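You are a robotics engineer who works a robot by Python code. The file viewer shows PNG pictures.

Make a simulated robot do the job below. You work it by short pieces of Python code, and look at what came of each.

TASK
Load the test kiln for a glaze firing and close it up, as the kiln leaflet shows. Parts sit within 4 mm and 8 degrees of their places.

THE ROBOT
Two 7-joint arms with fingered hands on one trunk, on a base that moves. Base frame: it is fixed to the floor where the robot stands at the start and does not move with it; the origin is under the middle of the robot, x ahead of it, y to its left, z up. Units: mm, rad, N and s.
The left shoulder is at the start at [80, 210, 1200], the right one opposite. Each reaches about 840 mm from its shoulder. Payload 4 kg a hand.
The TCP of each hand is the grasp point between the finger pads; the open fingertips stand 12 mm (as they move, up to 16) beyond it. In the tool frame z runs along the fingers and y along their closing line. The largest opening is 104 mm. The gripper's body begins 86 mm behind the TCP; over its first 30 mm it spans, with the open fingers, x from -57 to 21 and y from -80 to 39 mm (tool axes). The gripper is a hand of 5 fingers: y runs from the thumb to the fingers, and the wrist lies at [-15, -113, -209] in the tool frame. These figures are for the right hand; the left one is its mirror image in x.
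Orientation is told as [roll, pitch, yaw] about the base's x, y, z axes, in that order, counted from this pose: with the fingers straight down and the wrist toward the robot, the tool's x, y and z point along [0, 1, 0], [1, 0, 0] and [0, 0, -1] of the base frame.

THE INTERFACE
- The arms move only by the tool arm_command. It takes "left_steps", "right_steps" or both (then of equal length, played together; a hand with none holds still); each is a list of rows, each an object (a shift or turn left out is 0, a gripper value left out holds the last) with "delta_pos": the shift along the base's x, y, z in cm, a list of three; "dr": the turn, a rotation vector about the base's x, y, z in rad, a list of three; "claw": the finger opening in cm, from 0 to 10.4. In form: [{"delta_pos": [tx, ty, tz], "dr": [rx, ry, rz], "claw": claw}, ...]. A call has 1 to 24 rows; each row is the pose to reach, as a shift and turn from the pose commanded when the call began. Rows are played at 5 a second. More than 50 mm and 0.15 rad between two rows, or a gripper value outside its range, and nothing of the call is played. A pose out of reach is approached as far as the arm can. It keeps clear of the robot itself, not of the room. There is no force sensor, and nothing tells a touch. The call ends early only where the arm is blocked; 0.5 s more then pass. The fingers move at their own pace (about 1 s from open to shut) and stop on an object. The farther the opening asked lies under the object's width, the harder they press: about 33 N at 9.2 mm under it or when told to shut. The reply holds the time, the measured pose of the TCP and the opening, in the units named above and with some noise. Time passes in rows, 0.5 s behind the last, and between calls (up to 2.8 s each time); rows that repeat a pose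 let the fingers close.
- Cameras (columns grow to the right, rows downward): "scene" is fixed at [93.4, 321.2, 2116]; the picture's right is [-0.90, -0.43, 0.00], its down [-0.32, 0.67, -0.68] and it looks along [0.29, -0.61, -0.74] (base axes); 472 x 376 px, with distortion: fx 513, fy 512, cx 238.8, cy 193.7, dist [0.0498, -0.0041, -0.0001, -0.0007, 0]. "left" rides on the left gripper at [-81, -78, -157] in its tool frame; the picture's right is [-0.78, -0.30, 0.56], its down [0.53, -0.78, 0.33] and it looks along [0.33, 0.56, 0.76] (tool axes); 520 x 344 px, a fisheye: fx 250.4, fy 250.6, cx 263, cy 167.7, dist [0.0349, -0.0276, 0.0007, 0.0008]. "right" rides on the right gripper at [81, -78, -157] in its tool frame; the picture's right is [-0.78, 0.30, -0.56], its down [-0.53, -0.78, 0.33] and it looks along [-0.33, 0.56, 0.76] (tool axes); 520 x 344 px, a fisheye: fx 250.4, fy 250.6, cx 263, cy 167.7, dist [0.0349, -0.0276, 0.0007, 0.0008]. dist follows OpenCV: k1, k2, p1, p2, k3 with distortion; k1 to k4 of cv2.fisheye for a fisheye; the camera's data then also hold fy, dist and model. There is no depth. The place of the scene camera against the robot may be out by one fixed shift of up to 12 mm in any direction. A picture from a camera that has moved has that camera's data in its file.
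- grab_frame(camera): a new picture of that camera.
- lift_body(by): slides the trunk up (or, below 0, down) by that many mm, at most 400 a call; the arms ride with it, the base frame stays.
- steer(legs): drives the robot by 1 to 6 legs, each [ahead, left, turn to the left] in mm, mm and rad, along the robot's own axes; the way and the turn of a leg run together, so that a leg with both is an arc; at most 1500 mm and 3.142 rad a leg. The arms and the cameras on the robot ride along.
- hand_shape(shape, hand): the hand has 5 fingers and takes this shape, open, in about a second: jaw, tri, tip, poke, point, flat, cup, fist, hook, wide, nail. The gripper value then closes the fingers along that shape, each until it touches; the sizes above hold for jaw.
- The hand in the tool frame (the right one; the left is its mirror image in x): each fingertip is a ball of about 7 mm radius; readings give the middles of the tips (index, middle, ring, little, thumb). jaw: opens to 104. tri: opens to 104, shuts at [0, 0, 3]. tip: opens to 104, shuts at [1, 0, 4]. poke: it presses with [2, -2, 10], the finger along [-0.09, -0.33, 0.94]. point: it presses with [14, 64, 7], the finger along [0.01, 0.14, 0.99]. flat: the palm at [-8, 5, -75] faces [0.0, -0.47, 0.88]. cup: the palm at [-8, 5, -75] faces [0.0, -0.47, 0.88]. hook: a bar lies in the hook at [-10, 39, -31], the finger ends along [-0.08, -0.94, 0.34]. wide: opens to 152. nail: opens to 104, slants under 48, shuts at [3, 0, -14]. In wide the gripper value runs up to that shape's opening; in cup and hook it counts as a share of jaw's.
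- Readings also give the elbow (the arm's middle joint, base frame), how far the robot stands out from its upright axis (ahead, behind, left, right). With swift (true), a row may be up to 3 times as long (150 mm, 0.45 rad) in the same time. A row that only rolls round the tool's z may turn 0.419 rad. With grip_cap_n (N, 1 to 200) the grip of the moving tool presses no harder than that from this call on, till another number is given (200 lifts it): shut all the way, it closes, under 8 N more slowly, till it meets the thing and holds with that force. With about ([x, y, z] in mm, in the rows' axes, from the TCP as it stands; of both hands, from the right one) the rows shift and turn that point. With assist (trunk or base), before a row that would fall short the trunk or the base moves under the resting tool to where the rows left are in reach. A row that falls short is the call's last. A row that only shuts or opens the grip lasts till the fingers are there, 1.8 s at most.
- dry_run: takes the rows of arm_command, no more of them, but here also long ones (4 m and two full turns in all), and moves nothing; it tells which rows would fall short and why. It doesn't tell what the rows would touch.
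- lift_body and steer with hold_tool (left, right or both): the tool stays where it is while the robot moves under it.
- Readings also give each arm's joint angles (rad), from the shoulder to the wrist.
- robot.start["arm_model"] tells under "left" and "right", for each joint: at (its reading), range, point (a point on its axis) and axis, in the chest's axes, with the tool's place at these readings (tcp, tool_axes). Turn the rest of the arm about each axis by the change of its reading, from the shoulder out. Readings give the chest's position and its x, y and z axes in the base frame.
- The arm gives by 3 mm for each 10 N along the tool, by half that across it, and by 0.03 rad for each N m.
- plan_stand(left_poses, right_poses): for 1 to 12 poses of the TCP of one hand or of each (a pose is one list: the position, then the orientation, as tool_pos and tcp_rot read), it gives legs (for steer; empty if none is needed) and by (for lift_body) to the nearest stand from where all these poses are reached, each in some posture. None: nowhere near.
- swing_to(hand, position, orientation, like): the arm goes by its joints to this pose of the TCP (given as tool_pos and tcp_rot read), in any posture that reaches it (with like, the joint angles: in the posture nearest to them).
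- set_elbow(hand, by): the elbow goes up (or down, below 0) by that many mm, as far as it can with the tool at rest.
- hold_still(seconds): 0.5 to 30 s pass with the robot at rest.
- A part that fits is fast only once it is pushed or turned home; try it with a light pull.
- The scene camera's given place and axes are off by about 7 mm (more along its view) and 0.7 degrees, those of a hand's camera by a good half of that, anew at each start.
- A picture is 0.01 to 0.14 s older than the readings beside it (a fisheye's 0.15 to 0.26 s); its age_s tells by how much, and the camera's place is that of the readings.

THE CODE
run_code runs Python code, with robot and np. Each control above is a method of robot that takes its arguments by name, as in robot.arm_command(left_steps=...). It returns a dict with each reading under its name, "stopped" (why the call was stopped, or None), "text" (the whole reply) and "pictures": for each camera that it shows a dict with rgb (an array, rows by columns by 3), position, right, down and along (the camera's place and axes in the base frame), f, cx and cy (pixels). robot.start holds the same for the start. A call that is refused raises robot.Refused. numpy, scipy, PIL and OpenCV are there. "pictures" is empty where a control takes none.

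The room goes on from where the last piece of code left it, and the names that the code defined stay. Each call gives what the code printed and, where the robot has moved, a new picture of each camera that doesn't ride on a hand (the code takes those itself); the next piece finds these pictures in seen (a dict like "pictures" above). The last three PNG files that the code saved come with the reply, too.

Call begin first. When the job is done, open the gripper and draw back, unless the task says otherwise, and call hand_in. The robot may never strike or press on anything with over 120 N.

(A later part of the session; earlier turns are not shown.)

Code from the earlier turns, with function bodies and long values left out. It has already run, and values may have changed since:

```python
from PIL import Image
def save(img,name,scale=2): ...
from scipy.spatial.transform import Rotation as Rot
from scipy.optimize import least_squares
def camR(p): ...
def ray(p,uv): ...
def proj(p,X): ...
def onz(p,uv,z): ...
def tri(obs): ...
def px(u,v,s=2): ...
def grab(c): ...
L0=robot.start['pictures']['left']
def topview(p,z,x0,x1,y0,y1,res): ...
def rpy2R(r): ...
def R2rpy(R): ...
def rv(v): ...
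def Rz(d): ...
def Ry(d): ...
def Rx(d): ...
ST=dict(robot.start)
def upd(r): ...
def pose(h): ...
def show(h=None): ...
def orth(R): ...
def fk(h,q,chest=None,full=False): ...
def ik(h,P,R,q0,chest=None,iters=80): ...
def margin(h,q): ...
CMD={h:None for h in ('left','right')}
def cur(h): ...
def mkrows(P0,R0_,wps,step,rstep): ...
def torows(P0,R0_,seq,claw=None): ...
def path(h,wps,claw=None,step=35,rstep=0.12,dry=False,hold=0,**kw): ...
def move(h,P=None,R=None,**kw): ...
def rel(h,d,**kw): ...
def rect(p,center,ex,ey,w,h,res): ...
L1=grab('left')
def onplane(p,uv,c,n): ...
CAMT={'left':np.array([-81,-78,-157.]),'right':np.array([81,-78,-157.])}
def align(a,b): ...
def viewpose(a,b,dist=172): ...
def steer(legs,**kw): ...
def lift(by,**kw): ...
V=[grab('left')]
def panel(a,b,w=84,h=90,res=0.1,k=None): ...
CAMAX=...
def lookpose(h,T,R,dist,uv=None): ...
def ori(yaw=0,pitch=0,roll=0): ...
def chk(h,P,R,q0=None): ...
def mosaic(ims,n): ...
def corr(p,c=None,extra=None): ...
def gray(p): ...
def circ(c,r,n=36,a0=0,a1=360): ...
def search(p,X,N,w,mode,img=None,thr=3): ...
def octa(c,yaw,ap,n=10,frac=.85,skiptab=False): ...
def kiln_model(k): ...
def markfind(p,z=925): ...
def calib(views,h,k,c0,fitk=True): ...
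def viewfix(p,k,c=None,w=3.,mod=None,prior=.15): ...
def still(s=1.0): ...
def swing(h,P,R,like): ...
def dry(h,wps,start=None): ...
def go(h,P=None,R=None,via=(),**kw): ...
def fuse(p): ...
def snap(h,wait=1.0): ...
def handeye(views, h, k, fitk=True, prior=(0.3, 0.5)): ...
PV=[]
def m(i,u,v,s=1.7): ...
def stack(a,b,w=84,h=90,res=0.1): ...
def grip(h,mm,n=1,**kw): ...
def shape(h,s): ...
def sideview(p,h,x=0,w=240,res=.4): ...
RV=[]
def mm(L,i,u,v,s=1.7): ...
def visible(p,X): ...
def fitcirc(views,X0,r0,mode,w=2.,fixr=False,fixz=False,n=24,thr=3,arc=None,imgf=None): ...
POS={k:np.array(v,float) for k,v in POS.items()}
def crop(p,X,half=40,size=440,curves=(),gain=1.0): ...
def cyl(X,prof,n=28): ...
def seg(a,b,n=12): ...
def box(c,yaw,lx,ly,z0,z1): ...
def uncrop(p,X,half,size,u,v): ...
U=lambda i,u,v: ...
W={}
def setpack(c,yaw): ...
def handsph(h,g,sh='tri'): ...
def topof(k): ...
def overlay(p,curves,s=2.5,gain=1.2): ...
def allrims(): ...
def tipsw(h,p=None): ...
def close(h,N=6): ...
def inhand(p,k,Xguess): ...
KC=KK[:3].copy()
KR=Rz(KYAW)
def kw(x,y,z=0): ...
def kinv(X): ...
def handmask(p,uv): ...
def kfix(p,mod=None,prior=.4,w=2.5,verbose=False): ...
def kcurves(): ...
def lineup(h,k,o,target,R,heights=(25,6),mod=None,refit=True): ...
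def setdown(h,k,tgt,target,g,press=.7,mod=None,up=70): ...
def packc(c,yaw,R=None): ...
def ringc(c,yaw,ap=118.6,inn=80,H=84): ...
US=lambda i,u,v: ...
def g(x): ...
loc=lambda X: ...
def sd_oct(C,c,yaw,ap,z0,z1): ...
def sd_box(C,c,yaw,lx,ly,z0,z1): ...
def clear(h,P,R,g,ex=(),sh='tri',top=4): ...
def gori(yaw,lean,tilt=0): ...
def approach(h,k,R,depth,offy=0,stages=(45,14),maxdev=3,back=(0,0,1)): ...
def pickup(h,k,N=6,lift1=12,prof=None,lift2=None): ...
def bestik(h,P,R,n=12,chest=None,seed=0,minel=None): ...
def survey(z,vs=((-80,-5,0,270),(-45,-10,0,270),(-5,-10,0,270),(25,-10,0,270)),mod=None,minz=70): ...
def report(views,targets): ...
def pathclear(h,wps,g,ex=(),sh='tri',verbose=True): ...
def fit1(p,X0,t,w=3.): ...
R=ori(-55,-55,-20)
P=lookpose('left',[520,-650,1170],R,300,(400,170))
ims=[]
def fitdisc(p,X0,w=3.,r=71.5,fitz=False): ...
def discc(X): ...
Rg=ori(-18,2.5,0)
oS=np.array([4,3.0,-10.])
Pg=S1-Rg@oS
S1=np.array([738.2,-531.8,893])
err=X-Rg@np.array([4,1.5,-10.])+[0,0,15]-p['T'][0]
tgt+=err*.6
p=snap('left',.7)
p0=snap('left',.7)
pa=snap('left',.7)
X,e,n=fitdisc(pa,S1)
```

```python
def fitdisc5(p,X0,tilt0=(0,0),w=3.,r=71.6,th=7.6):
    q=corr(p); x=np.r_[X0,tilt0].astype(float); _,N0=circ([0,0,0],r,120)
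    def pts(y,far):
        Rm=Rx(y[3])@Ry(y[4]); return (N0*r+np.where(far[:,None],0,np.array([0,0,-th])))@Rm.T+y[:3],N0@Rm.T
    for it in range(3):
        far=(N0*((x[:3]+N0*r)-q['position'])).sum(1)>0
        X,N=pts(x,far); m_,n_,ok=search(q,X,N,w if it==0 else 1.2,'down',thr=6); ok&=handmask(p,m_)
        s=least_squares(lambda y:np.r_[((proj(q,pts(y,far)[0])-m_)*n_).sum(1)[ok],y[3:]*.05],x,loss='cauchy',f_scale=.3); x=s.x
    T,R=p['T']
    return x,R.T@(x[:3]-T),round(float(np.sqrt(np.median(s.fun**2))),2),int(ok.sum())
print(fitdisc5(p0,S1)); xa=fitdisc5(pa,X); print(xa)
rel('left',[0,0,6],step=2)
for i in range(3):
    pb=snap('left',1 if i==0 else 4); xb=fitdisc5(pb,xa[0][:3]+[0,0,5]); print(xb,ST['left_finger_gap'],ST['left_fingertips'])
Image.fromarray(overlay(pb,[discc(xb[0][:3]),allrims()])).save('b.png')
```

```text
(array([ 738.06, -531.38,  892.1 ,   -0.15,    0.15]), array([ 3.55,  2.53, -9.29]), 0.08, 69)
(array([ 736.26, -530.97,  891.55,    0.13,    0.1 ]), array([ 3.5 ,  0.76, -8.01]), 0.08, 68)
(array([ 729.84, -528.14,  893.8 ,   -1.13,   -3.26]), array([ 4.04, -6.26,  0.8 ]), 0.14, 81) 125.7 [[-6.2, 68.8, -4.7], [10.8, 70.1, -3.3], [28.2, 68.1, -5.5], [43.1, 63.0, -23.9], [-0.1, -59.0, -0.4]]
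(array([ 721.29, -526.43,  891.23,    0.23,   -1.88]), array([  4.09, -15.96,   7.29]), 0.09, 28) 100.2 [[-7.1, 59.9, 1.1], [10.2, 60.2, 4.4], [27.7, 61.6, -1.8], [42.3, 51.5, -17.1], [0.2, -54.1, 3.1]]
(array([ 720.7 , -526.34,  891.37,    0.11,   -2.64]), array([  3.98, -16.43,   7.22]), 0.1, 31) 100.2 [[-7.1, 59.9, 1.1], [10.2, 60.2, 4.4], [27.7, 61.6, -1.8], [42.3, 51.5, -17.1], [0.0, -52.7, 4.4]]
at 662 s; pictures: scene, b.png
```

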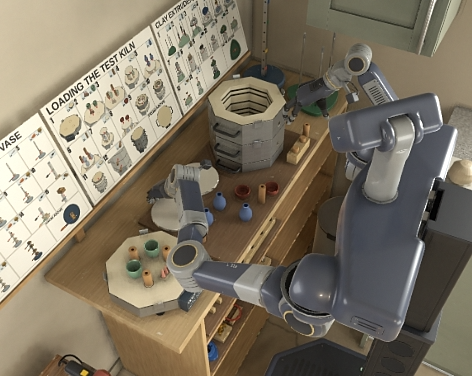

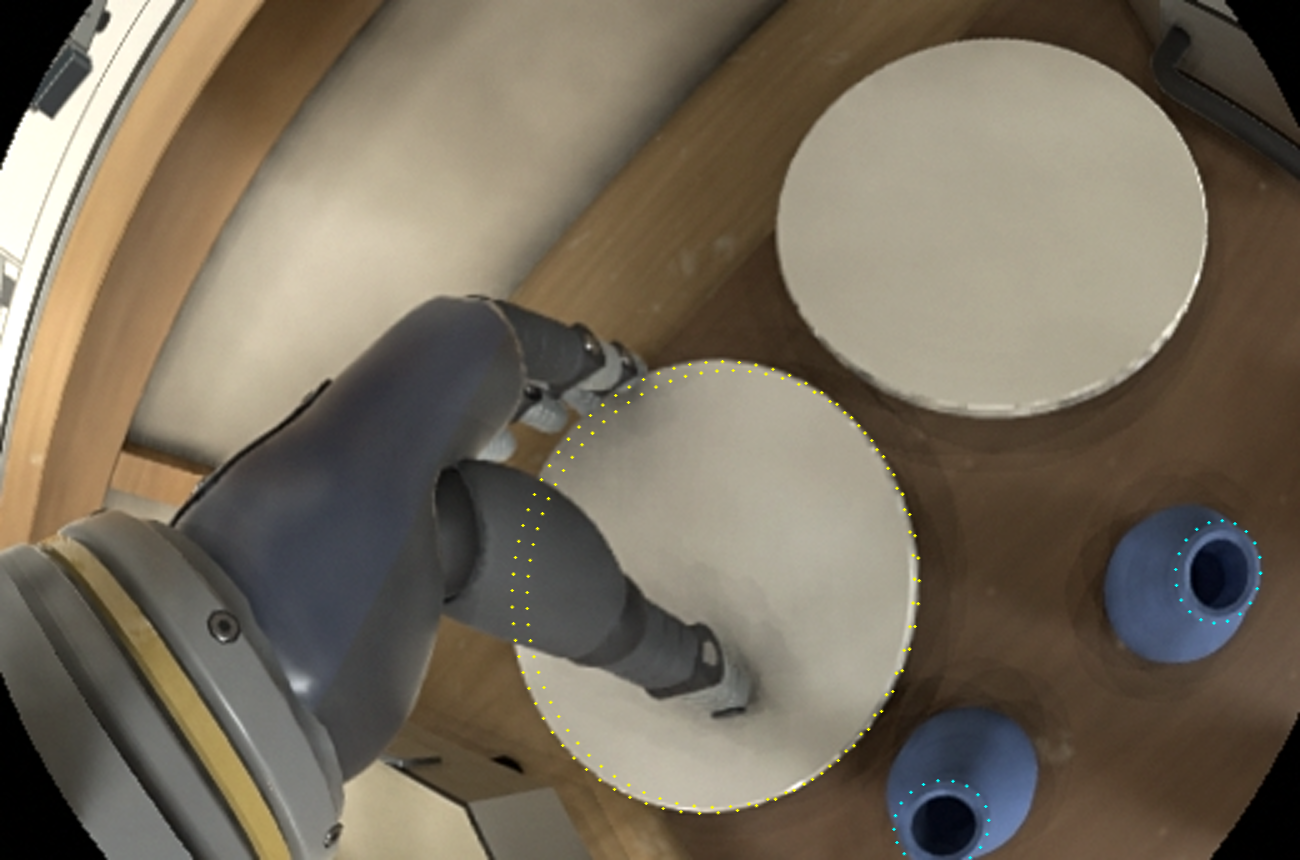

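```python
print(pose('left')[0]-CMD['left'][0])
rel('left',[0,0,18],step=6,claw=107); grip('left',130); rel('left',[0,0,50],step=15)
p=snap('left'); xs=fitdisc5(p,[720.7,-526.3,892.3],w=5); print(xs)
Image.fromarray(overlay(p,[discc(xs[0][:3]),allrims()])).save('a.png')
```

```text
[ 1.53 -2.53  8.95]
(array([ 714.82, -523.32,  894.15,    2.52,   -0.83]), array([  3.5 , -18.8 ,  65.06]), 0.13, 68)
at 666 s; pictures: scene, a.png
```

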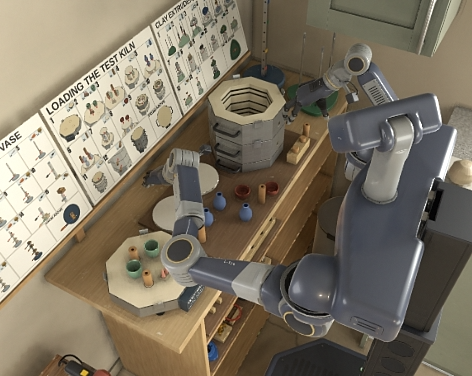

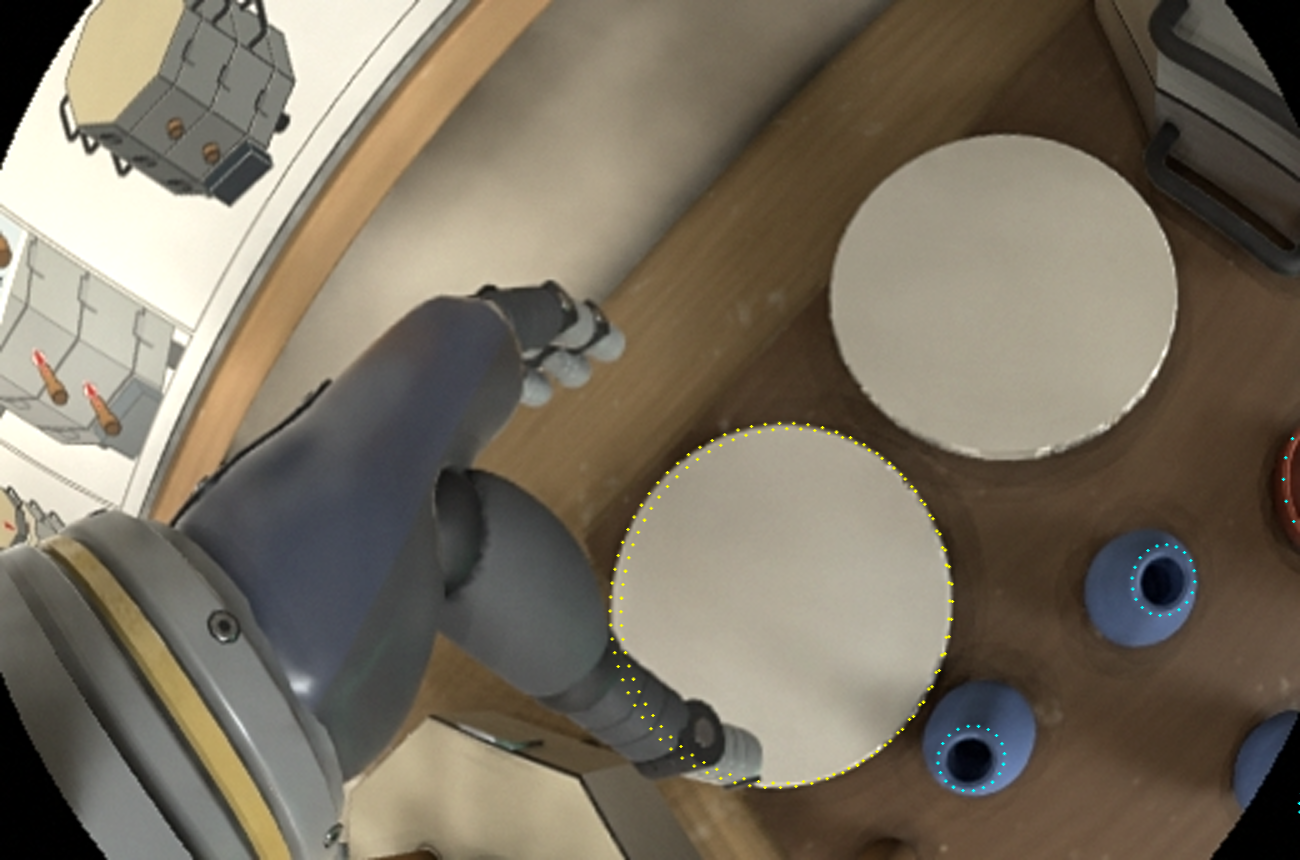

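```python
W['shelf1'][0]=np.array([714.8,-523.3,885.])
go('left',[600,-330,1130],ori(-20,-10)); shape('left','tri')
def camposes(h,C,T,uvs=None,g=30,sh='tri',n=24):
    out=[]; C=np.array(C,float); d=np.array(T,float)-C; d/=np.linalg.norm(d)
    if uvs is None: uvs=[(380,170),(400,250),(380,80)]
    for uv in uvs:
        fake=dict(L0); A=CAMAX[h]; fake.update(right=A[0],down=A[1],along=A[2]); dt=ray(fake,uv if h=='left' else (526-uv[0],uv[1]))
        R0_=align(dt,d)
        for a in np.linspace(0,2*np.pi,n,endpoint=False):
            R=rv(d*a)@R0_; P=C-R@CAMT[h]; c=clear(h,P,R,g,(),sh,top=1)[0]
            if c[0]<25: continue
            q,e,er=ik(h,P,R,ST[h+'_joint angles'])
            if e>1 or er>.01: continue
            dist=np.linalg.norm(Rot.from_matrix(R@cur(h)[1].T).as_rotvec())
            out.append((round(dist,2),uv,P,R,c,margin(h,q).min().round(2),q,fk(h,q,full=True)[2][3].round()))
    return sorted(out,key=lambda o:o[0])
cand=camposes('right',[430,-640,955],[725,-560,875])
for c in cand[:8]: print(c[0],c[1],c[2],np.degrees(R2rpy(c[3])),c[4:])
```

```text
0.86 (380, 80) [ 609.54 -710.82  961.56] [-48.59 -33.15  41.06] ((32.4, 'postD'), np.float64(0.16), array([ 1.71, -0.42, -0.98,  2.03,  0.93, -0.96, -1.92]), array([ 192., -495.,  945.]))
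0.93 (380, 170) [ 621.34 -665.41  961.18] [-36.77 -47.96  47.83] ((28.1, 'postD'), np.float64(0.03), array([ 1.84, -0.32, -1.09,  1.87,  1.24, -1.15, -1.83]), array([ 201., -525.,  932.]))
0.99 (380, 170) [ 621.51 -649.04  978.17] [-52.07 -38.6   62.21] ((43.1, 'vase2'), np.float64(0.06), array([ 1.81, -0.3 , -1.13,  1.94,  1.19, -1.17, -1.98]), array([ 195., -531.,  930.]))
1.01 (380, 80) [ 612.35 -693.77  988.94] [-62.81 -25.57  51.89] ((45.1, 'handles'), np.float64(0.3), array([ 1.57, -0.4 , -0.95,  2.08,  0.94, -0.91, -2.11]), array([ 174., -502.,  942.]))
1.11 (380, 170) [ 619.49 -629.1   990.65] [-62.73 -27.15  71.85] ((50.6, 'vase2'), np.float64(0.11), array([ 1.75, -0.3 , -1.16,  2.  ,  1.11, -1.19, -2.14]), array([ 190., -532.,  930.]))
1.19 (380, 80) [ 612.14 -670.51 1011.45] [-74.56 -16.07  59.91] ((64.0, 'handles'), np.float64(0.44), array([ 1.42, -0.39, -0.91,  2.13,  0.94, -0.87, -2.33]), array([ 157., -507.,  942.]))
1.22 (400, 250) [ 613.4  -612.69 1008.98] [-59.6  -50.39  80.53] ((41.3, 'postD'), np.float64(0.03), array([ 1.84, -0.19, -1.21,  1.83,  1.55, -1.26, -2.03]), array([ 189., -564.,  921.]))
1.26 (380, 170) [ 615.41 -606.97  997.74] [-70.48 -14.57  78.45] ((60.5, 'vase2'), np.float64(0.25), array([ 1.62, -0.28, -1.13,  2.06,  1.03, -1.18, -2.3 ]), array([ 177., -538.,  928.]))
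at 669 s; pictures: scene
```

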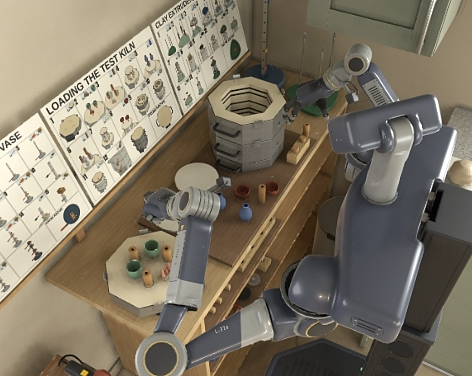

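```python
for h,C in (('left',[470,-500,975]),('left',[480,-560,980]),('right',[470,-640,975]),('right',[480,-560,975])):
    cand=[c for c in camposes(h,C,[725,-580,875],uvs=[(380,170),(400,250),(380,80),(460,170)]) if c[6][1]>.35 and c[5]>.1]
    print(h,C)
    for c in cand[:4]: print(c[0],c[1],c[2],np.degrees(R2rpy(c[3])),c[4:])
```

```text
left [470, -500, 975]
0.86 (380, 170) [ 662.89 -490.97  972.69] [ 41.07 -38.57 -55.57] ((27.3, 'postA'), np.float64(0.71), array([ 0.31,  1.1 , -1.85,  1.68, -0.51, -1.06,  1.2 ]), array([ 440., -106., 1083.]))
0.94 (460, 170) [ 650.08 -432.    990.52] [ 29.34 -58.41 -29.35] ((43.7, 'kiln'), np.float64(0.5), array([ 0.32,  1.01, -1.97,  1.69, -0.8 , -1.51,  1.59]), array([ 429., -109., 1061.]))
0.98 (400, 250) [ 662.17 -497.78  993.92] [ 22.92 -63.32 -44.27] ((33.7, 'postA'), np.float64(0.86), array([ 0.47,  0.71, -1.7 ,  1.59, -1.23, -0.81,  1.7 ]), array([ 357., -101.,  988.]))
1.01 (380, 80) [ 656.46 -451.86  989.5 ] [ 57.68 -21.73 -51.57] ((54.8, 'kiln'), np.float64(0.52), array([ 0.09,  1.41, -2.  ,  1.7 , -0.08, -1.49,  1.04]), array([ 485., -164., 1175.]))
left [480, -560, 980]
0.78 (380, 170) [ 665.96 -508.94  969.75] [ 39.35 -36.32 -41.89] ((26.4, 'postA'), np.float64(0.61), array([ 0.02,  1.25, -1.89,  1.54, -0.23, -1.4 ,  1.32]), array([ 476., -184., 1126.]))
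0.93 (380, 170) [ 670.35 -527.6   983.53] [ 51.12 -26.83 -54.02] ((47.1, 'postA'), np.float64(0.65), array([-0.04,  1.36, -1.92,  1.52, -0.1 , -1.33,  1.11]), array([ 485., -202., 1159.]))
0.93 (400, 250) [ 668.31 -519.17  992.89] [ 24.64 -59.92 -33.97] ((37.9, 'postA'), np.float64(0.68), array([ 0.11,  1.01, -1.82,  1.49, -0.79, -1.33,  1.66]), array([ 442., -160., 1058.]))
0.94 (380, 80) [ 650.76 -469.91  984.39] [ 54.82 -20.36 -37.19] ((41.5, 'postA'), np.float64(0.33), array([-0.16,  1.46, -1.99,  1.51,  0.2 , -1.68,  1.13]), array([ 488., -237., 1189.]))
right [470, -640, 975]
1.02 (380, 170) [ 662.34 -633.36  990.95] [-57.67 -22.82  68.1 ] ((47.8, 'vase3'), np.float64(0.34), array([ 1.53,  0.44, -1.49,  1.92,  1.04, -0.59, -1.45]), array([ 176., -755.,  942.]))
1.14 (380, 80) [ 656.14 -671.8  1015.44] [-71.49 -10.26  57.91] ((46.0, 'vase3'), np.float64(0.26), array([ 1.61,  0.42, -1.66,  2.05,  0.24, -0.55, -1.03]), array([ 166., -752.,  941.]))
1.18 (380, 170) [ 659.58 -610.83  997.42] [-65.27 -10.84  75.69] ((47.5, 'vase3'), np.float64(0.41), array([ 1.46,  0.53, -1.53,  1.96,  0.91, -0.6 , -1.48]), array([ 188., -780.,  955.]))
1.28 (400, 250) [ 646.79 -569.21 1007.07] [-63.44 -22.6   89.89] ((47.5, 'postD'), np.float64(0.49), array([ 1.38,  0.41, -1.32,  1.86,  1.47, -0.81, -1.92]), array([ 194., -747.,  938.]))
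right [480, -560, 975]
1.0 (380, 80) [ 643.78 -658.41 1003.05] [-65.95 -13.61  36.39] ((58.5, 'vase3'), np.float64(0.52), array([ 1.22,  0.52, -1.71,  2.05, -0.58, -1.04, -0.08]), array([ 224., -778.,  956.]))
1.04 (380, 170) [ 670.15 -588.11  993.62] [-64.84  -8.95  58.29] ((58.0, 'vase3'), np.float64(0.57), array([ 1.15,  0.53, -1.58,  1.99, -0.12, -0.76, -0.51]), array([ 234., -776.,  956.]))
1.07 (400, 250) [ 670.74 -553.19 1004.44] [-61.22 -25.51  69.76] ((56.9, 'vase3'), np.float64(0.55), array([ 1.31,  0.4 , -1.55,  1.94,  0.55, -0.44, -1.03]), array([ 201., -746.,  938.]))
1.17 (380, 80) [ 653.   -632.76 1020.51] [-75.93  -3.82  43.59] ((58.0, 'vase3'), np.float64(0.53), array([ 1.04,  0.73, -1.73,  2.03, -0.55, -1.16, -0.13]), array([ 276., -813.,  993.]))
at 669 s; pictures: none, as the robot has not moved
```

```python
grip('left',30)
R=rpy2R(np.radians([51.1,-26.8,-54])); P=np.array([670.4,-527.6,983.5])
wps=[(P+[-20,0,110],R),(P,R)]; pathclear('left',wps,30)
go('left',P,R,via=wps[:1],step=25); show('left')
pl=snap('left')
Image.fromarray(crop(corr(pl),[720,-590,885],190,1500,[discc([714.8,-523.3,892.5]),discc(POS['shelf2'])],1.6)[400:1100]).save('a.png')
```

```text
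hand (47.2, 'postA', array([ 670., -528.,  984.])) arm (58, 'parts', array([ 670., -528.,  984.])) jmargin 0.53 q [-0.06  1.41 -1.97  1.52 -0.06 -1.33  1.16]
left [ 669.9 -526.8  983. ] [ 50.8 -26.5 -54. ] gap 29.3 q [-0.05  1.42 -1.97  1.54 -0.06 -1.34  1.16] elb [ 488.5 -205.2 1175.7]
base [110.4, -420.8, -0.0] chest [111.4, -421.9, 1213.8] t 675.3
at 676 s; pictures: scene, a.png
```

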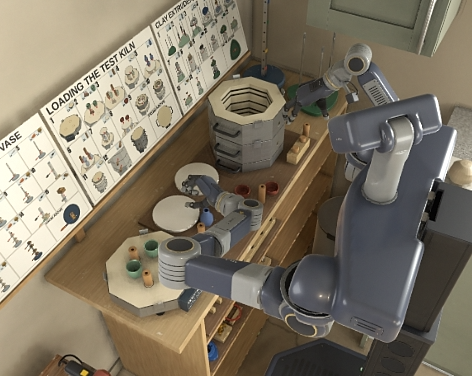

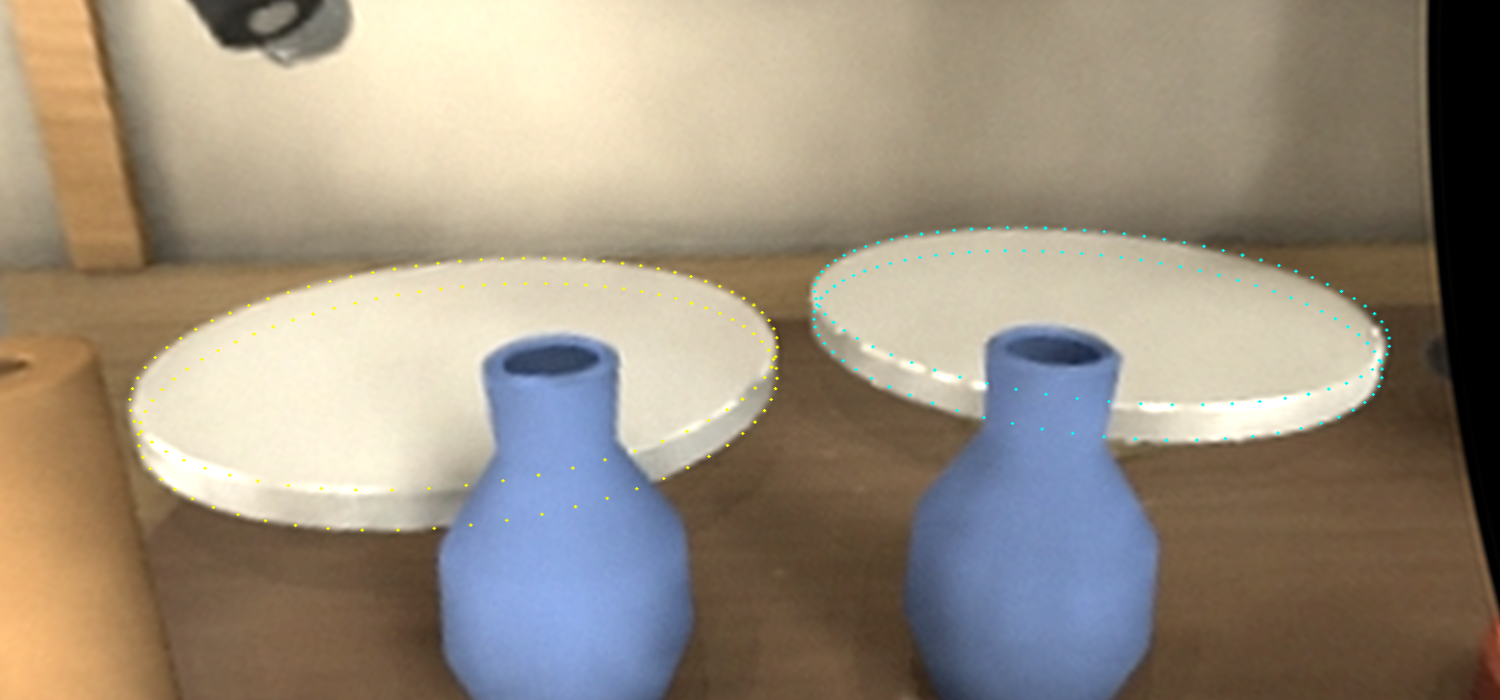

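```python
go('left',[600,-330,1130],ori(-20,-10),via=[(cur('left')[0]+[-20,0,110],cur('left')[1])])
GS=[12,31,50,55,80,104]
FT={'tip':([13,21.7,31.8,34.2,46.5,58.5],[4.2,3.8,3.8,3.8,3.6,3.]),'dip':([26,33,41.5,44,52,59],[-7,-7,-8,-8,-9,-10]),'pip':([33,41,46,48,51,54],[-31,-32,-33,-33,-34,-35]),
 'tt':([-14,-22.5,-31.8,-34.5,-47,-59],[2.7,2.7,2.7,2.5,2.2,1.7]),'ip':([-24,-31,-40,-42,-49,-55],[-15,-16,-17,-17,-17,-17]),'mcp':([-32,-39,-42,-43,-44,-46],[-52]*6)}
def jt(n,g,x=0): return np.array([x,np.interp(g,GS,FT[n][0]),np.interp(g,GS,FT[n][1])])
def handsph(h,g,sh='tri'):
    S=[]
    def cap(a,ra,b,rb,n=5):
        for s in np.linspace(0,1,n): S.append(np.r_[np.array(a)*(1-s)+np.array(b)*s,ra*(1-s)+rb*s])
    def finger(x,x0,dz=0):
        o=np.array([0,0,dz]); a=jt('tip',g,x)+o; b=jt('dip',g,x*.87+x0*.13)+o; c=jt('pip',g,x*.55+x0*.45)+o; d=(x0,27,-80)
        cap(a,7,b,8,8); cap(b,8,c,9.5,8); cap(c,10,d,11,7)
    def curl(x,dz=0):
        cap((x,-12,-62+dz),7,(x,-5,-46+dz),8); cap((x,-5,-46+dz),8,(x,18,-45+dz),9); cap((x,18,-45+dz),9,(x,18,-80+dz),10)
    a=jt('tt',g); b=jt('ip',g,-1); c=jt('mcp',g,-4); d=(-6,-30,-82)
    cap(a,7,b,8.5,8); cap(b,8.5,c,11,8); cap(c,12,d,18,7)      # 0..22 thumb
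    if sh=='tri': finger(-9,-10); finger(9,10); curl(26); curl(41,-8)   # 23..45 index
    elif sh=='tip': finger(0,-10); curl(9,6); curl(26); curl(41,-8)
    else: finger(-6,-10); finger(11,10); finger(28,28,-3); finger(43,45,-15)
    for x in (-8,15,42): cap((x,25,-85),13,(x*.8,-55,-125),18,8)
    cap((10,-60,-135),32,(15,-113,-209),48)
    S.append(np.r_[CAMT['left']+[0,0,-8],26]); S.append(np.r_[CAMT['left']*.6+np.array([12,-85,-170])*.4,12])
    S=np.array(S)
    if h=='right': S[:,0]*=-1
    return S
def discdist(C,r):   # disc: bottom centre at origin
    rad=np.hypot(C[:,0],C[:,1])-71.8; dz=np.maximum(-C[:,2],C[:,2]-8)
    d=np.hypot(np.maximum(rad,0),np.maximum(dz,0))+np.minimum(np.maximum(rad,dz),0)-r
    return d,np.degrees(np.arctan2(np.maximum(-C[:,2],0)-np.maximum(C[:,2]-8,0),np.maximum(rad,0)))
def cradle(h,psi,g,lean,depth=11.,sh='tip'):
    """TCP offset from the disc's bottom centre so that thumb and index both touch it"""
    R=gori(psi-90 if h=='left' else psi+90,-lean if h=='left' else lean); S=handsph(h,g,sh); L=S[:,:3]@R.T
    u=np.array([np.cos(np.radians(psi)),np.sin(np.radians(psi)),0]); v=np.cross([0,0,1],u)
    z=-depth-(L[0,2]+L[23,2])/2
    def f(x):
        d,_=discdist(L+u*x[0]+v*x[1]+[0,0,z],S[:,3]); return [d[:23].min(),d[23:46].min()]
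    s=least_squares(f,[np.sqrt(76**2-(g/2+6.5)**2),0]); P=u*s.x[0]+v*s.x[1]+[0,0,z]
    d,ph=discdist(L+P,S[:,3]); i=d[:23].argmin(); j=23+d[23:46].argmin(); C=L+P
    return P,R,dict(phi=(round(ph[i]),round(ph[j])),ang=tuple(round(np.degrees(np.arctan2(C[k,1],C[k,0]))) for k in (i,j)),ballr=tuple(round(np.hypot(*C[k,:2]),1) for k in (0,23)),other=round(d[46:].min(),1))
for g_ in (45,60,80,100):
    for ln in (10,20,30,40): print(g_,ln,cradle('left',90,g_,ln)[::2])
```

```text
45 10 (array([-1.4 , 70.75, -7.8 ]), {'phi': (17, 25), 'ang': (116, 64), 'ballr': (np.float64(76.7), np.float64(75.4)), 'other': np.float64(17.5)})
45 20 (array([-1.21, 69.76, -7.95]), {'phi': (19, 27), 'ang': (116, 63), 'ballr': (np.float64(75.3), np.float64(73.9)), 'other': np.float64(18.4)})
45 30 (array([-1.05, 68.65, -8.19]), {'phi': (24, 30), 'ang': (116, 63), 'ballr': (np.float64(73.9), np.float64(72.4)), 'other': np.float64(19.5)})
45 40 (array([-0.92, 67.4 , -8.51]), {'phi': (31, 36), 'ang': (116, 63), 'ballr': (np.float64(72.3), np.float64(70.8)), 'other': np.float64(20.6)})
60 10 (array([-1.36, 67.05, -7.95]), {'phi': (16, 23), 'ang': (121, 58), 'ballr': (np.float64(76.9), np.float64(75.2)), 'other': np.float64(15.4)})
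60 20 (array([-1.22, 66.  , -8.09]), {'phi': (18, 25), 'ang': (121, 58), 'ballr': (np.float64(75.5), np.float64(73.8)), 'other': np.float64(15.6)})
60 30 (array([-1.11, 64.85, -8.32]), {'phi': (23, 29), 'ang': (121, 58), 'ballr': (np.float64(74.2), np.float64(72.3)), 'other': np.float64(16.2)})
60 40 (array([-1.  , 63.53, -8.63]), {'phi': (30, 50), 'ang': (121, 58), 'ballr': (np.float64(72.7), np.float64(70.8)), 'other': np.float64(16.9)})
80 10 (array([-1.05, 61.69, -8.14]), {'phi': (0, 20), 'ang': (128, 51), 'ballr': (np.float64(77.9), np.float64(76.1)), 'other': np.float64(13.0)})
80 20 (array([-0.92, 60.53, -8.27]), {'phi': (19, 22), 'ang': (128, 51), 'ballr': (np.float64(76.6), np.float64(74.8)), 'other': np.float64(12.2)})
80 30 (array([-0.86, 59.3 , -8.49]), {'phi': (24, 26), 'ang': (128, 51), 'ballr': (np.float64(75.4), np.float64(73.4)), 'other': np.float64(11.6)})
80 40 (array([-0.81, 57.9 , -8.78]), {'phi': (31, 32), 'ang': (128, 51), 'ballr': (np.float64(74.0), np.float64(72.0)), 'other': np.float64(11.6)})
100 10 (array([-0.73, 56.79, -8.6 ]), {'phi': (-2, -3), 'ang': (133, 46), 'ballr': (np.float64(80.8), np.float64(79.2)), 'other': np.float64(11.4)})
100 20 (array([-0.79, 54.05, -8.71]), {'phi': (1, 6), 'ang': (135, 44), 'ballr': (np.float64(78.7), np.float64(76.9)), 'other': np.float64(8.9)})
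100 30 (array([-0.76, 52.56, -8.89]), {'phi': (6, 24), 'ang': (135, 44), 'ballr': (np.float64(77.5), np.float64(75.6)), 'other': np.float64(6.7)})
100 40 (array([-0.71, 51.01, -9.13]), {'phi': (14, 30), 'ang': (135, 44), 'ballr': (np.float64(76.3), np.float64(74.3)), 'other': np.float64(5.3)})
at 680 s; pictures: scene
```

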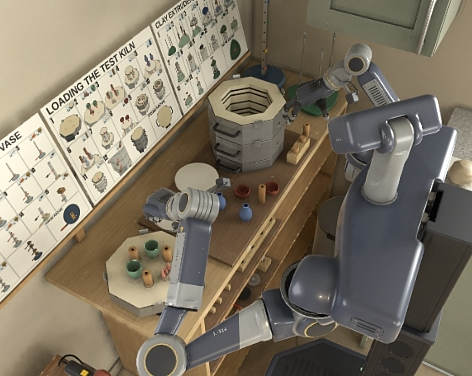

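```python
W['shelf1'][0]=np.array([714.8,-523.3,884.5]); W['shelf2'][0]=np.array([728.6,-681.1,884.5])
def tier2(on):
    for k in list(W):
        if k.startswith('x_'): del W[k]
    if on:
        for i,a in enumerate((60,-60,180)): W['x_v%d'%i]=[kw(45*np.cos(np.radians(a)),45*np.sin(np.radians(a)),56),'vase']
        for i,a in enumerate((0,120,-120)): W['x_p%d'%i]=[kw(53*np.cos(np.radians(a)),53*np.sin(np.radians(a)),56),'postT']
def clr(h,P,R,g,ex):
    c=clear(h,P,R,g,ex,'tip',top=3); c=[(v+(6 if n=='board' else 0),n) for v,n in c]; return min(c)
CR={}
for h,psis in (('left',range(0,141,10)),('right',range(-190,-39,10))):
    for psi in psis:
        row=[]
        for ln in (10,20,30,40):
            P,R,inf=cradle(h,psi,50,ln,8); CR[h,psi,ln]=(P,R,inf)
            c1=clr(h,W['shelf1'][0]+P,R,50,['shelf1']); c2=clr(h,W['shelf2'][0]+P,R,50,['shelf1','shelf2','vase1','vase2','vase3','postA','postD'])
            row.append('%d: %5.0f %-7s|%5.0f %-7s'%(ln,c1[0],c1[1],c2[0],c2[1]))
        P,R,inf=CR[h,psi,30]; t1=clr(h,kw(0,0,48)+KR@P,KR@R,50,[])
        tier2(1); t2=clr(h,kw(0,0,128)+KR@P,KR@R,50,[]); tier2(0)
        print(h[0],'%4d'%psi,'  '.join(row),' place',t1,t2[0])
print([(ln,CR['left',90,ln][2]) for ln in (10,20,30,40)])
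```

```text
l    0 10:   -62 leaflet|  -86 leaflet  20:   -98 leaflet| -122 leaflet  30:  -111 leaflet| -135 leaflet  40:   -74 leaflet|  -98 leaflet  place (-56.3, 'leaflet') -37.2
l   10 10:   -50 ledge  |  -64 leaflet  20:   -75 leaflet|  -99 leaflet  30:   -87 leaflet| -111 leaflet  40:   -49 leaflet|  -73 leaflet  place (-34.2, 'leaflet') -15.1
l   20 10:   -28 ledge  |  -52 ledge    20:   -52 ledge  |  -72 leaflet  30:   -59 leaflet|  -83 leaflet  40:   -28 ledge  |  -43 leaflet  place (-7.3, 'leaflet') 4.2
l   30 10:    -2 ledge  |  -26 ledge    20:   -30 ledge  |  -52 ledge    30:   -51 ledge  |  -51 ledge    40:   -28 ledge  |  -28 ledge    place (3.7, 'cup1') 4.3
l   40 10:    13 board  |   -2 ledge    20:     2 ledge  |  -23 ledge    30:   -21 ledge  |  -45 ledge    40:   -26 ledge  |  -28 ledge    place (3.6, 'cup1') 9.2
l   50 10:    13 board  |   13 board    20:    13 board  |    8 ledge    30:    11 kiln   |   -8 ledge    40:     5 ledge  |  -16 ledge    place (6.5, 'cup1') 16.9
l   60 10:     4 kiln   |   13 board    20:     2 kiln   |   13 board    30:    -1 kiln   |   13 board    40:    -6 kiln   |   13 board    place (11.5, 'cup1') 21.6
l   70 10:     1 kiln   |   13 board    20:    -5 kiln   |   13 board    30:   -11 kiln   |   13 board    40:   -14 kiln   |   13 board    place (5.9, 'cup1') 16.1
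l   80 10:    -2 kiln   |   13 board    20:   -11 kiln   |   13 board    30:   -18 kiln   |   13 board    40:   -24 kiln   |   13 board    place (2.7, 'cup1') 9.6
l   90 10:    -8 kiln   |   13 board    20:   -14 kiln   |   13 board    30:   -23 kiln   |   13 board    40:   -34 kiln   |   13 board    place (2.5, 'cup1') 5.0
l  100 10:    -9 kiln   |   13 board    20:   -16 kiln   |   13 board    30:   -24 kiln   |   13 board    40:   -35 kiln   |   13 board    place (5.4, 'cup1') 5.2
l  110 10:    -9 kiln   |   13 board    20:   -16 kiln   |   13 board    30:   -24 kiln   |   13 board    40:   -35 kiln   |   13 board    place (10.7, 'cup1') 10.1
l  120 10:    -9 kiln   |   13 board    20:   -15 kiln   |   13 board    30:   -24 kiln   |   13 board    40:   -35 kiln   |   13 board    place (16.9, 'postB') 16.5
l  130 10:    -4 kiln   |   13 board    20:   -13 kiln   |   13 board    30:   -21 kiln   |   13 board    40:   -28 kiln   |   13 board    place (9.9, 'postB') 9.0
l  140 10:     3 kiln   |    5 handles  20:    -3 kiln   |   13 board    30:    -9 kiln   |   13 board    40:   -16 kiln   |   13 board    place (5.6, 'postB') 4.2
r -190 10:    -8 vase1  |   13 board    20:   -10 vase1  |   13 board    30:   -10 vase1  |   13 board    40:   -10 postA  |    4 bowl1    place (10.1, 'cone0') 16.1
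r -180 10:    -8 vase1  |   13 board    20:    -9 vase1  |   13 board    30:    -9 postA  |   12 bowl1    40:   -14 postA  |    0 bowl1    place (13.1, 'cone0') 21.6
r -170 10:    -9 vase1  |   12 handles  20:    -9 vase1  |   11 handles  30:    -9 vase1  |   10 handles  40:    -8 vase1  |    1 bowl1    place (11.2, 'cone2') 16.9
r -160 10:    -8 vase1  |   -1 handles  20:    -8 vase1  |    1 handles  30:    -8 vase1  |   -1 handles  40:    -8 vase1  |   -3 handles  place (10.0, 'postC') 9.2
r -150 10:    -3 vase1  |  -20 handles  20:    -3 vase1  |  -13 handles  30:    -4 vase1  |  -19 handles  40:    -8 vase2  |  -15 handles  place (4.9, 'postC') 4.3
r -140 10:    -8 vase1  |  -35 handles  20:   -10 vase1  |  -29 handles  30:   -11 vase1  |  -34 handles  40:   -10 vase1  |  -32 handles  place (4.4, 'postC') 4.2
r -130 10:    -8 vase1  |  -46 handles  20:    -8 vase1  |  -50 handles  30:    -8 vase1  |  -45 handles  40:    -8 vase1  |  -53 handles  place (8.8, 'postC') 9.0
r -120 10:    -3 shelf2 |  -49 handles  20:    -5 shelf2 |  -54 handles  30:    -7 shelf2 |  -59 handles  40:    -8 shelf2 |  -55 handles  place (16.1, 'postC') 16.5
r -110 10:    -3 shelf2 |  -50 handles  20:    -5 shelf2 |  -55 handles  30:    -7 shelf2 |  -58 handles  40:    -8 shelf2 |  -60 handles  place (9.9, 'cup2') 10.1
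r -100 10:     2 shelf2 |  -54 handles  20:    -0 shelf2 |  -58 handles  30:    -2 shelf2 |  -66 stack    40:    -8 shelf2 |  -83 stack    place (4.7, 'cup2') 5.2
r  -90 10:    11 shelf2 |  -63 handles  20:     9 shelf2 |  -75 handles  30:     3 shelf2 |  -89 stack    40:   -18 handles| -108 stack    place (2.1, 'cup2') 5.0
r  -80 10:     9 shelf2 |  -63 handles  20:     7 shelf2 |  -74 stack    30:   -17 handles|  -89 stack    40:   -44 handles| -108 stack    place (2.7, 'cup2') 9.6
r  -70 10:     1 shelf2 |  -59 stack    20:    -2 shelf2 |  -74 stack    30:   -25 handles|  -89 stack    40:   -50 handles| -102 stack    place (6.3, 'cup2') 16.1
r  -60 10:    -4 shelf2 |  -60 stack    20:    -6 shelf2 |  -65 stack    30:   -27 handles|  -77 stack    40:   -37 handles|  -88 stack    place (10.9, 'cup2') 21.6
r  -50 10:    -3 shelf2 |  -50 stack    20:    -5 shelf2 |  -60 stack    30:   -13 ledge  |  -66 stack    40:   -22 ledge  |  -47 stack    place (5.8, 'cup2') 16.9
r  -40 10:     2 shelf2 |  -38 stack    20:   -24 ledge  |  -49 ledge    30:   -50 ledge  |  -51 ledge    40:   -28 ledge  |  -28 ledge    place (3.2, 'cup2') 9.2
[(10, {'phi': (15, 14), 'ang': (116, 63), 'ballr': (np.float64(77.3), np.float64(76.4)), 'other': np.float64(19.9)}), (20, {'phi': (16, 29), 'ang': (116, 63), 'ballr': (np.float64(76.4), np.float64(75.4)), 'other': np.float64(20.7)}), (30, {'phi': (20, 31), 'ang': (116, 63), 'ballr': (np.float64(75.5), np.float64(74.5)), 'other': np.float64(21.8)}), (40, {'phi': (48, 34), 'ang': (116, 63), 'ballr': (np.float64(74.6), np.float64(73.6)), 'other': np.float64(23.1)})]
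at 680 s; pictures: none, as the robot has not moved
```

```python
go('left',[560,-330,1180],ori(-45,-40,-10))
go('right',[530,-650,1130],ori(0,0,0),via=[([470,-780,1150],ori(15,0,0))])
R=ori(-55,-60,-20); P=lookpose('left',[545,-650,1165],R,260,(400,170)); print(P)
P[1]=max(P[1],-505)
go('left',P,R)
ims=[]; HS=[]
for s_,g_ in (('hook',104),('hook',70),('poke',None),('cup',104),('cup',40),('tip',50)):
    if ST['right_shape']!=s_: shape('right',s_); still(1)
    if g_ is not None and g_<100: grip('right',g_)
    p=snap('left',.7); HS.append(p); ims.append(sideview(p,'right',3,240,.4)); print(s_,g_,ST['right_finger_gap'],ST['right_fingertips'])
Image.fromarray(mosaic([im[200:] for im in ims],3)).save('a.png')
```

```text
[ 630.74 -539.8  1183.9 ]
hook 104 40.0 [[7.9, 33.2, -16.4], [-9.2, 37.5, -9.3], [-28.5, 30.5, -16.1], [-47.2, 21.0, -29.1], [48.8, 47.7, -41.8]]
hook 70 26.8 [[8.2, 17.3, -27.3], [-9.9, 19.7, -20.7], [-26.7, 14.0, -25.3], [-44.3, 8.2, -39.1], [49.0, 48.0, -42.1]]
poke None 0.1 [[0.8, -0.7, 3.3], [-9.0, -3.1, -47.2], [-25.1, -7.2, -55.6], [-37.1, -8.6, -61.1], [6.1, -3.2, -41.3]]
cup 104 59.1 [[18.7, 98.4, -28.3], [-10.0, 110.1, -24.0], [-37.8, 100.2, -28.2], [-63.7, 75.9, -38.3], [53.9, 39.5, -35.6]]
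cup 40 24.0 [[17.4, 81.1, -10.1], [-9.6, 89.0, -3.9], [-36.2, 80.4, -9.3], [-60.6, 60.2, -23.4], [53.9, 39.5, -35.6]]
tip 50 49.9 [[-0.6, 31.6, 4.1], [-8.7, -4.2, -47.6], [-24.6, -6.9, -54.6], [-35.9, -7.3, -61.3], [-0.1, -33.5, 2.9]]
at 703 s; pictures: scene, a.png
```

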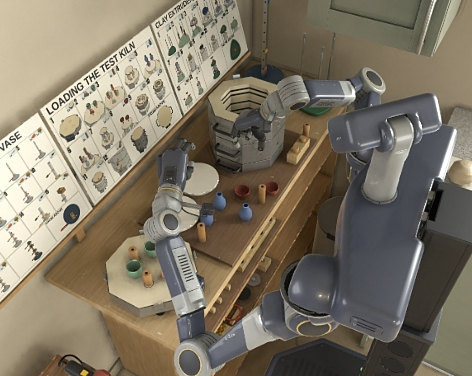

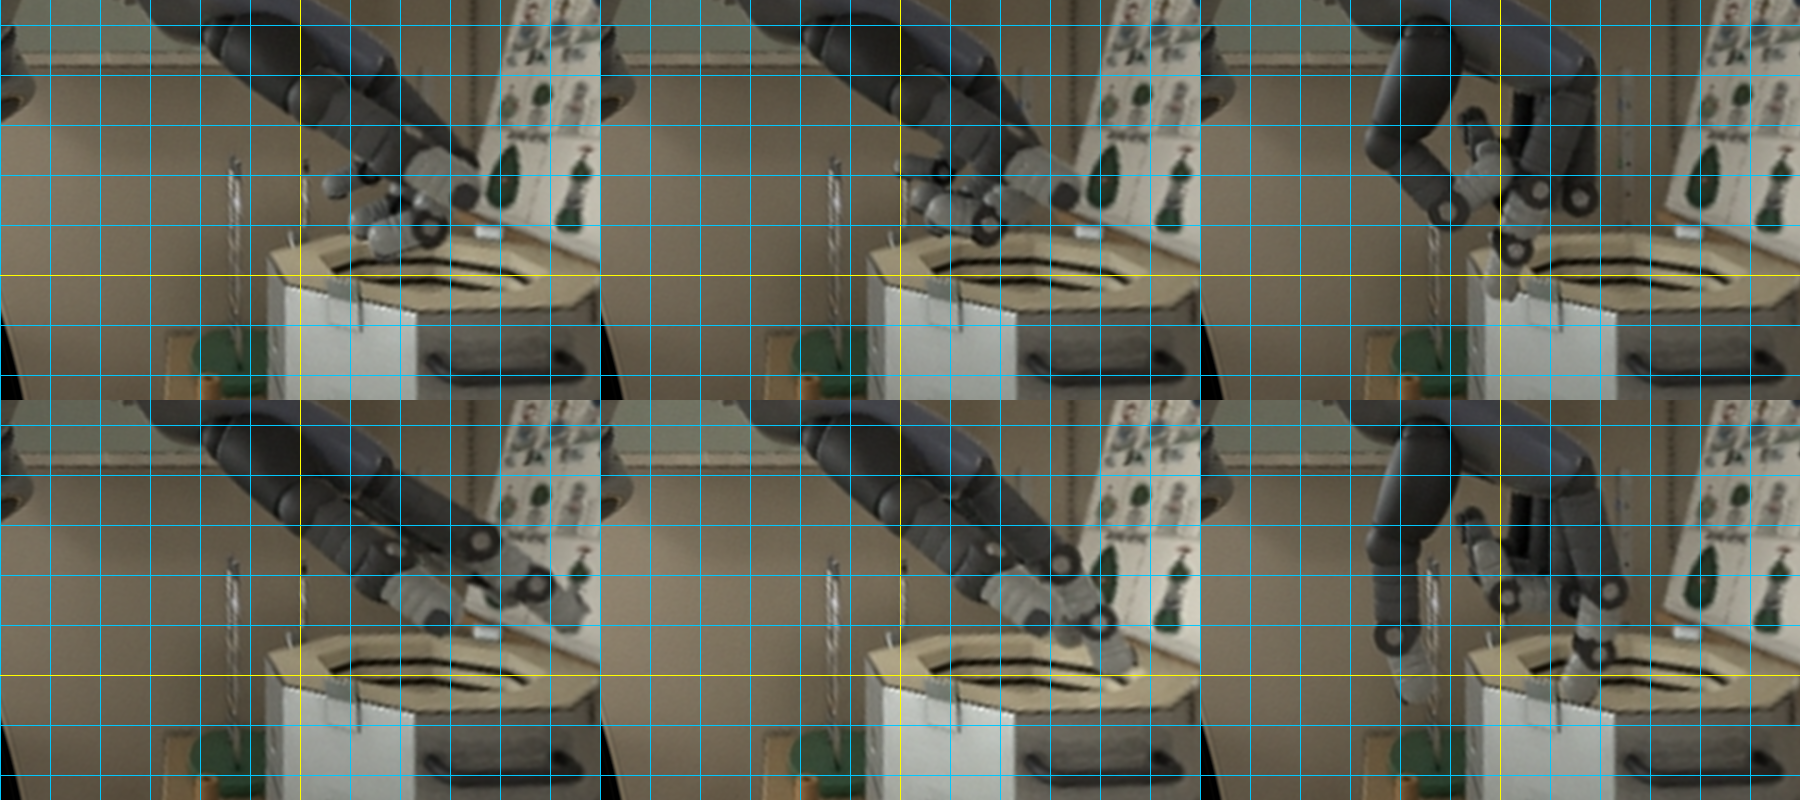

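```python
LXv=KR@np.array([0,-1.,0])
def lpt(d,z,s): # d: distance behind kiln centre, s: along the bench to the right
    return np.array([*kw(d,-s)[:2],z])
cur_=[seg(lpt(d,z,150),lpt(d,z,450),30) for d,z in ((155,1078),(155,1060),(190,1060))]
Image.fromarray(mosaic([crop(corr(a),lpt(160,1065,s),90,600,cur_,1.3) for a,s in ((pl,250),(PV[4],300),(PV[5],250),(L1,300),(RV[10],250),(V[-2],250))],3)).save('a.png')
for a in (pl,PV[4],PV[5],L1,RV[10],V[-2]): print(kinv(a['position'])+[0,0,KC[2]])
```

```text
[-167.99 -265.72  980.59]
[-113.48 -130.86 1115.97]
[-179.64 -230.97 1105.22]
[-111.08 -195.11 1294.9 ]
[-160.07 -313.76 1141.65]
[  -0.92 -261.58 1167.2 ]
at 703 s; pictures: a.png
```

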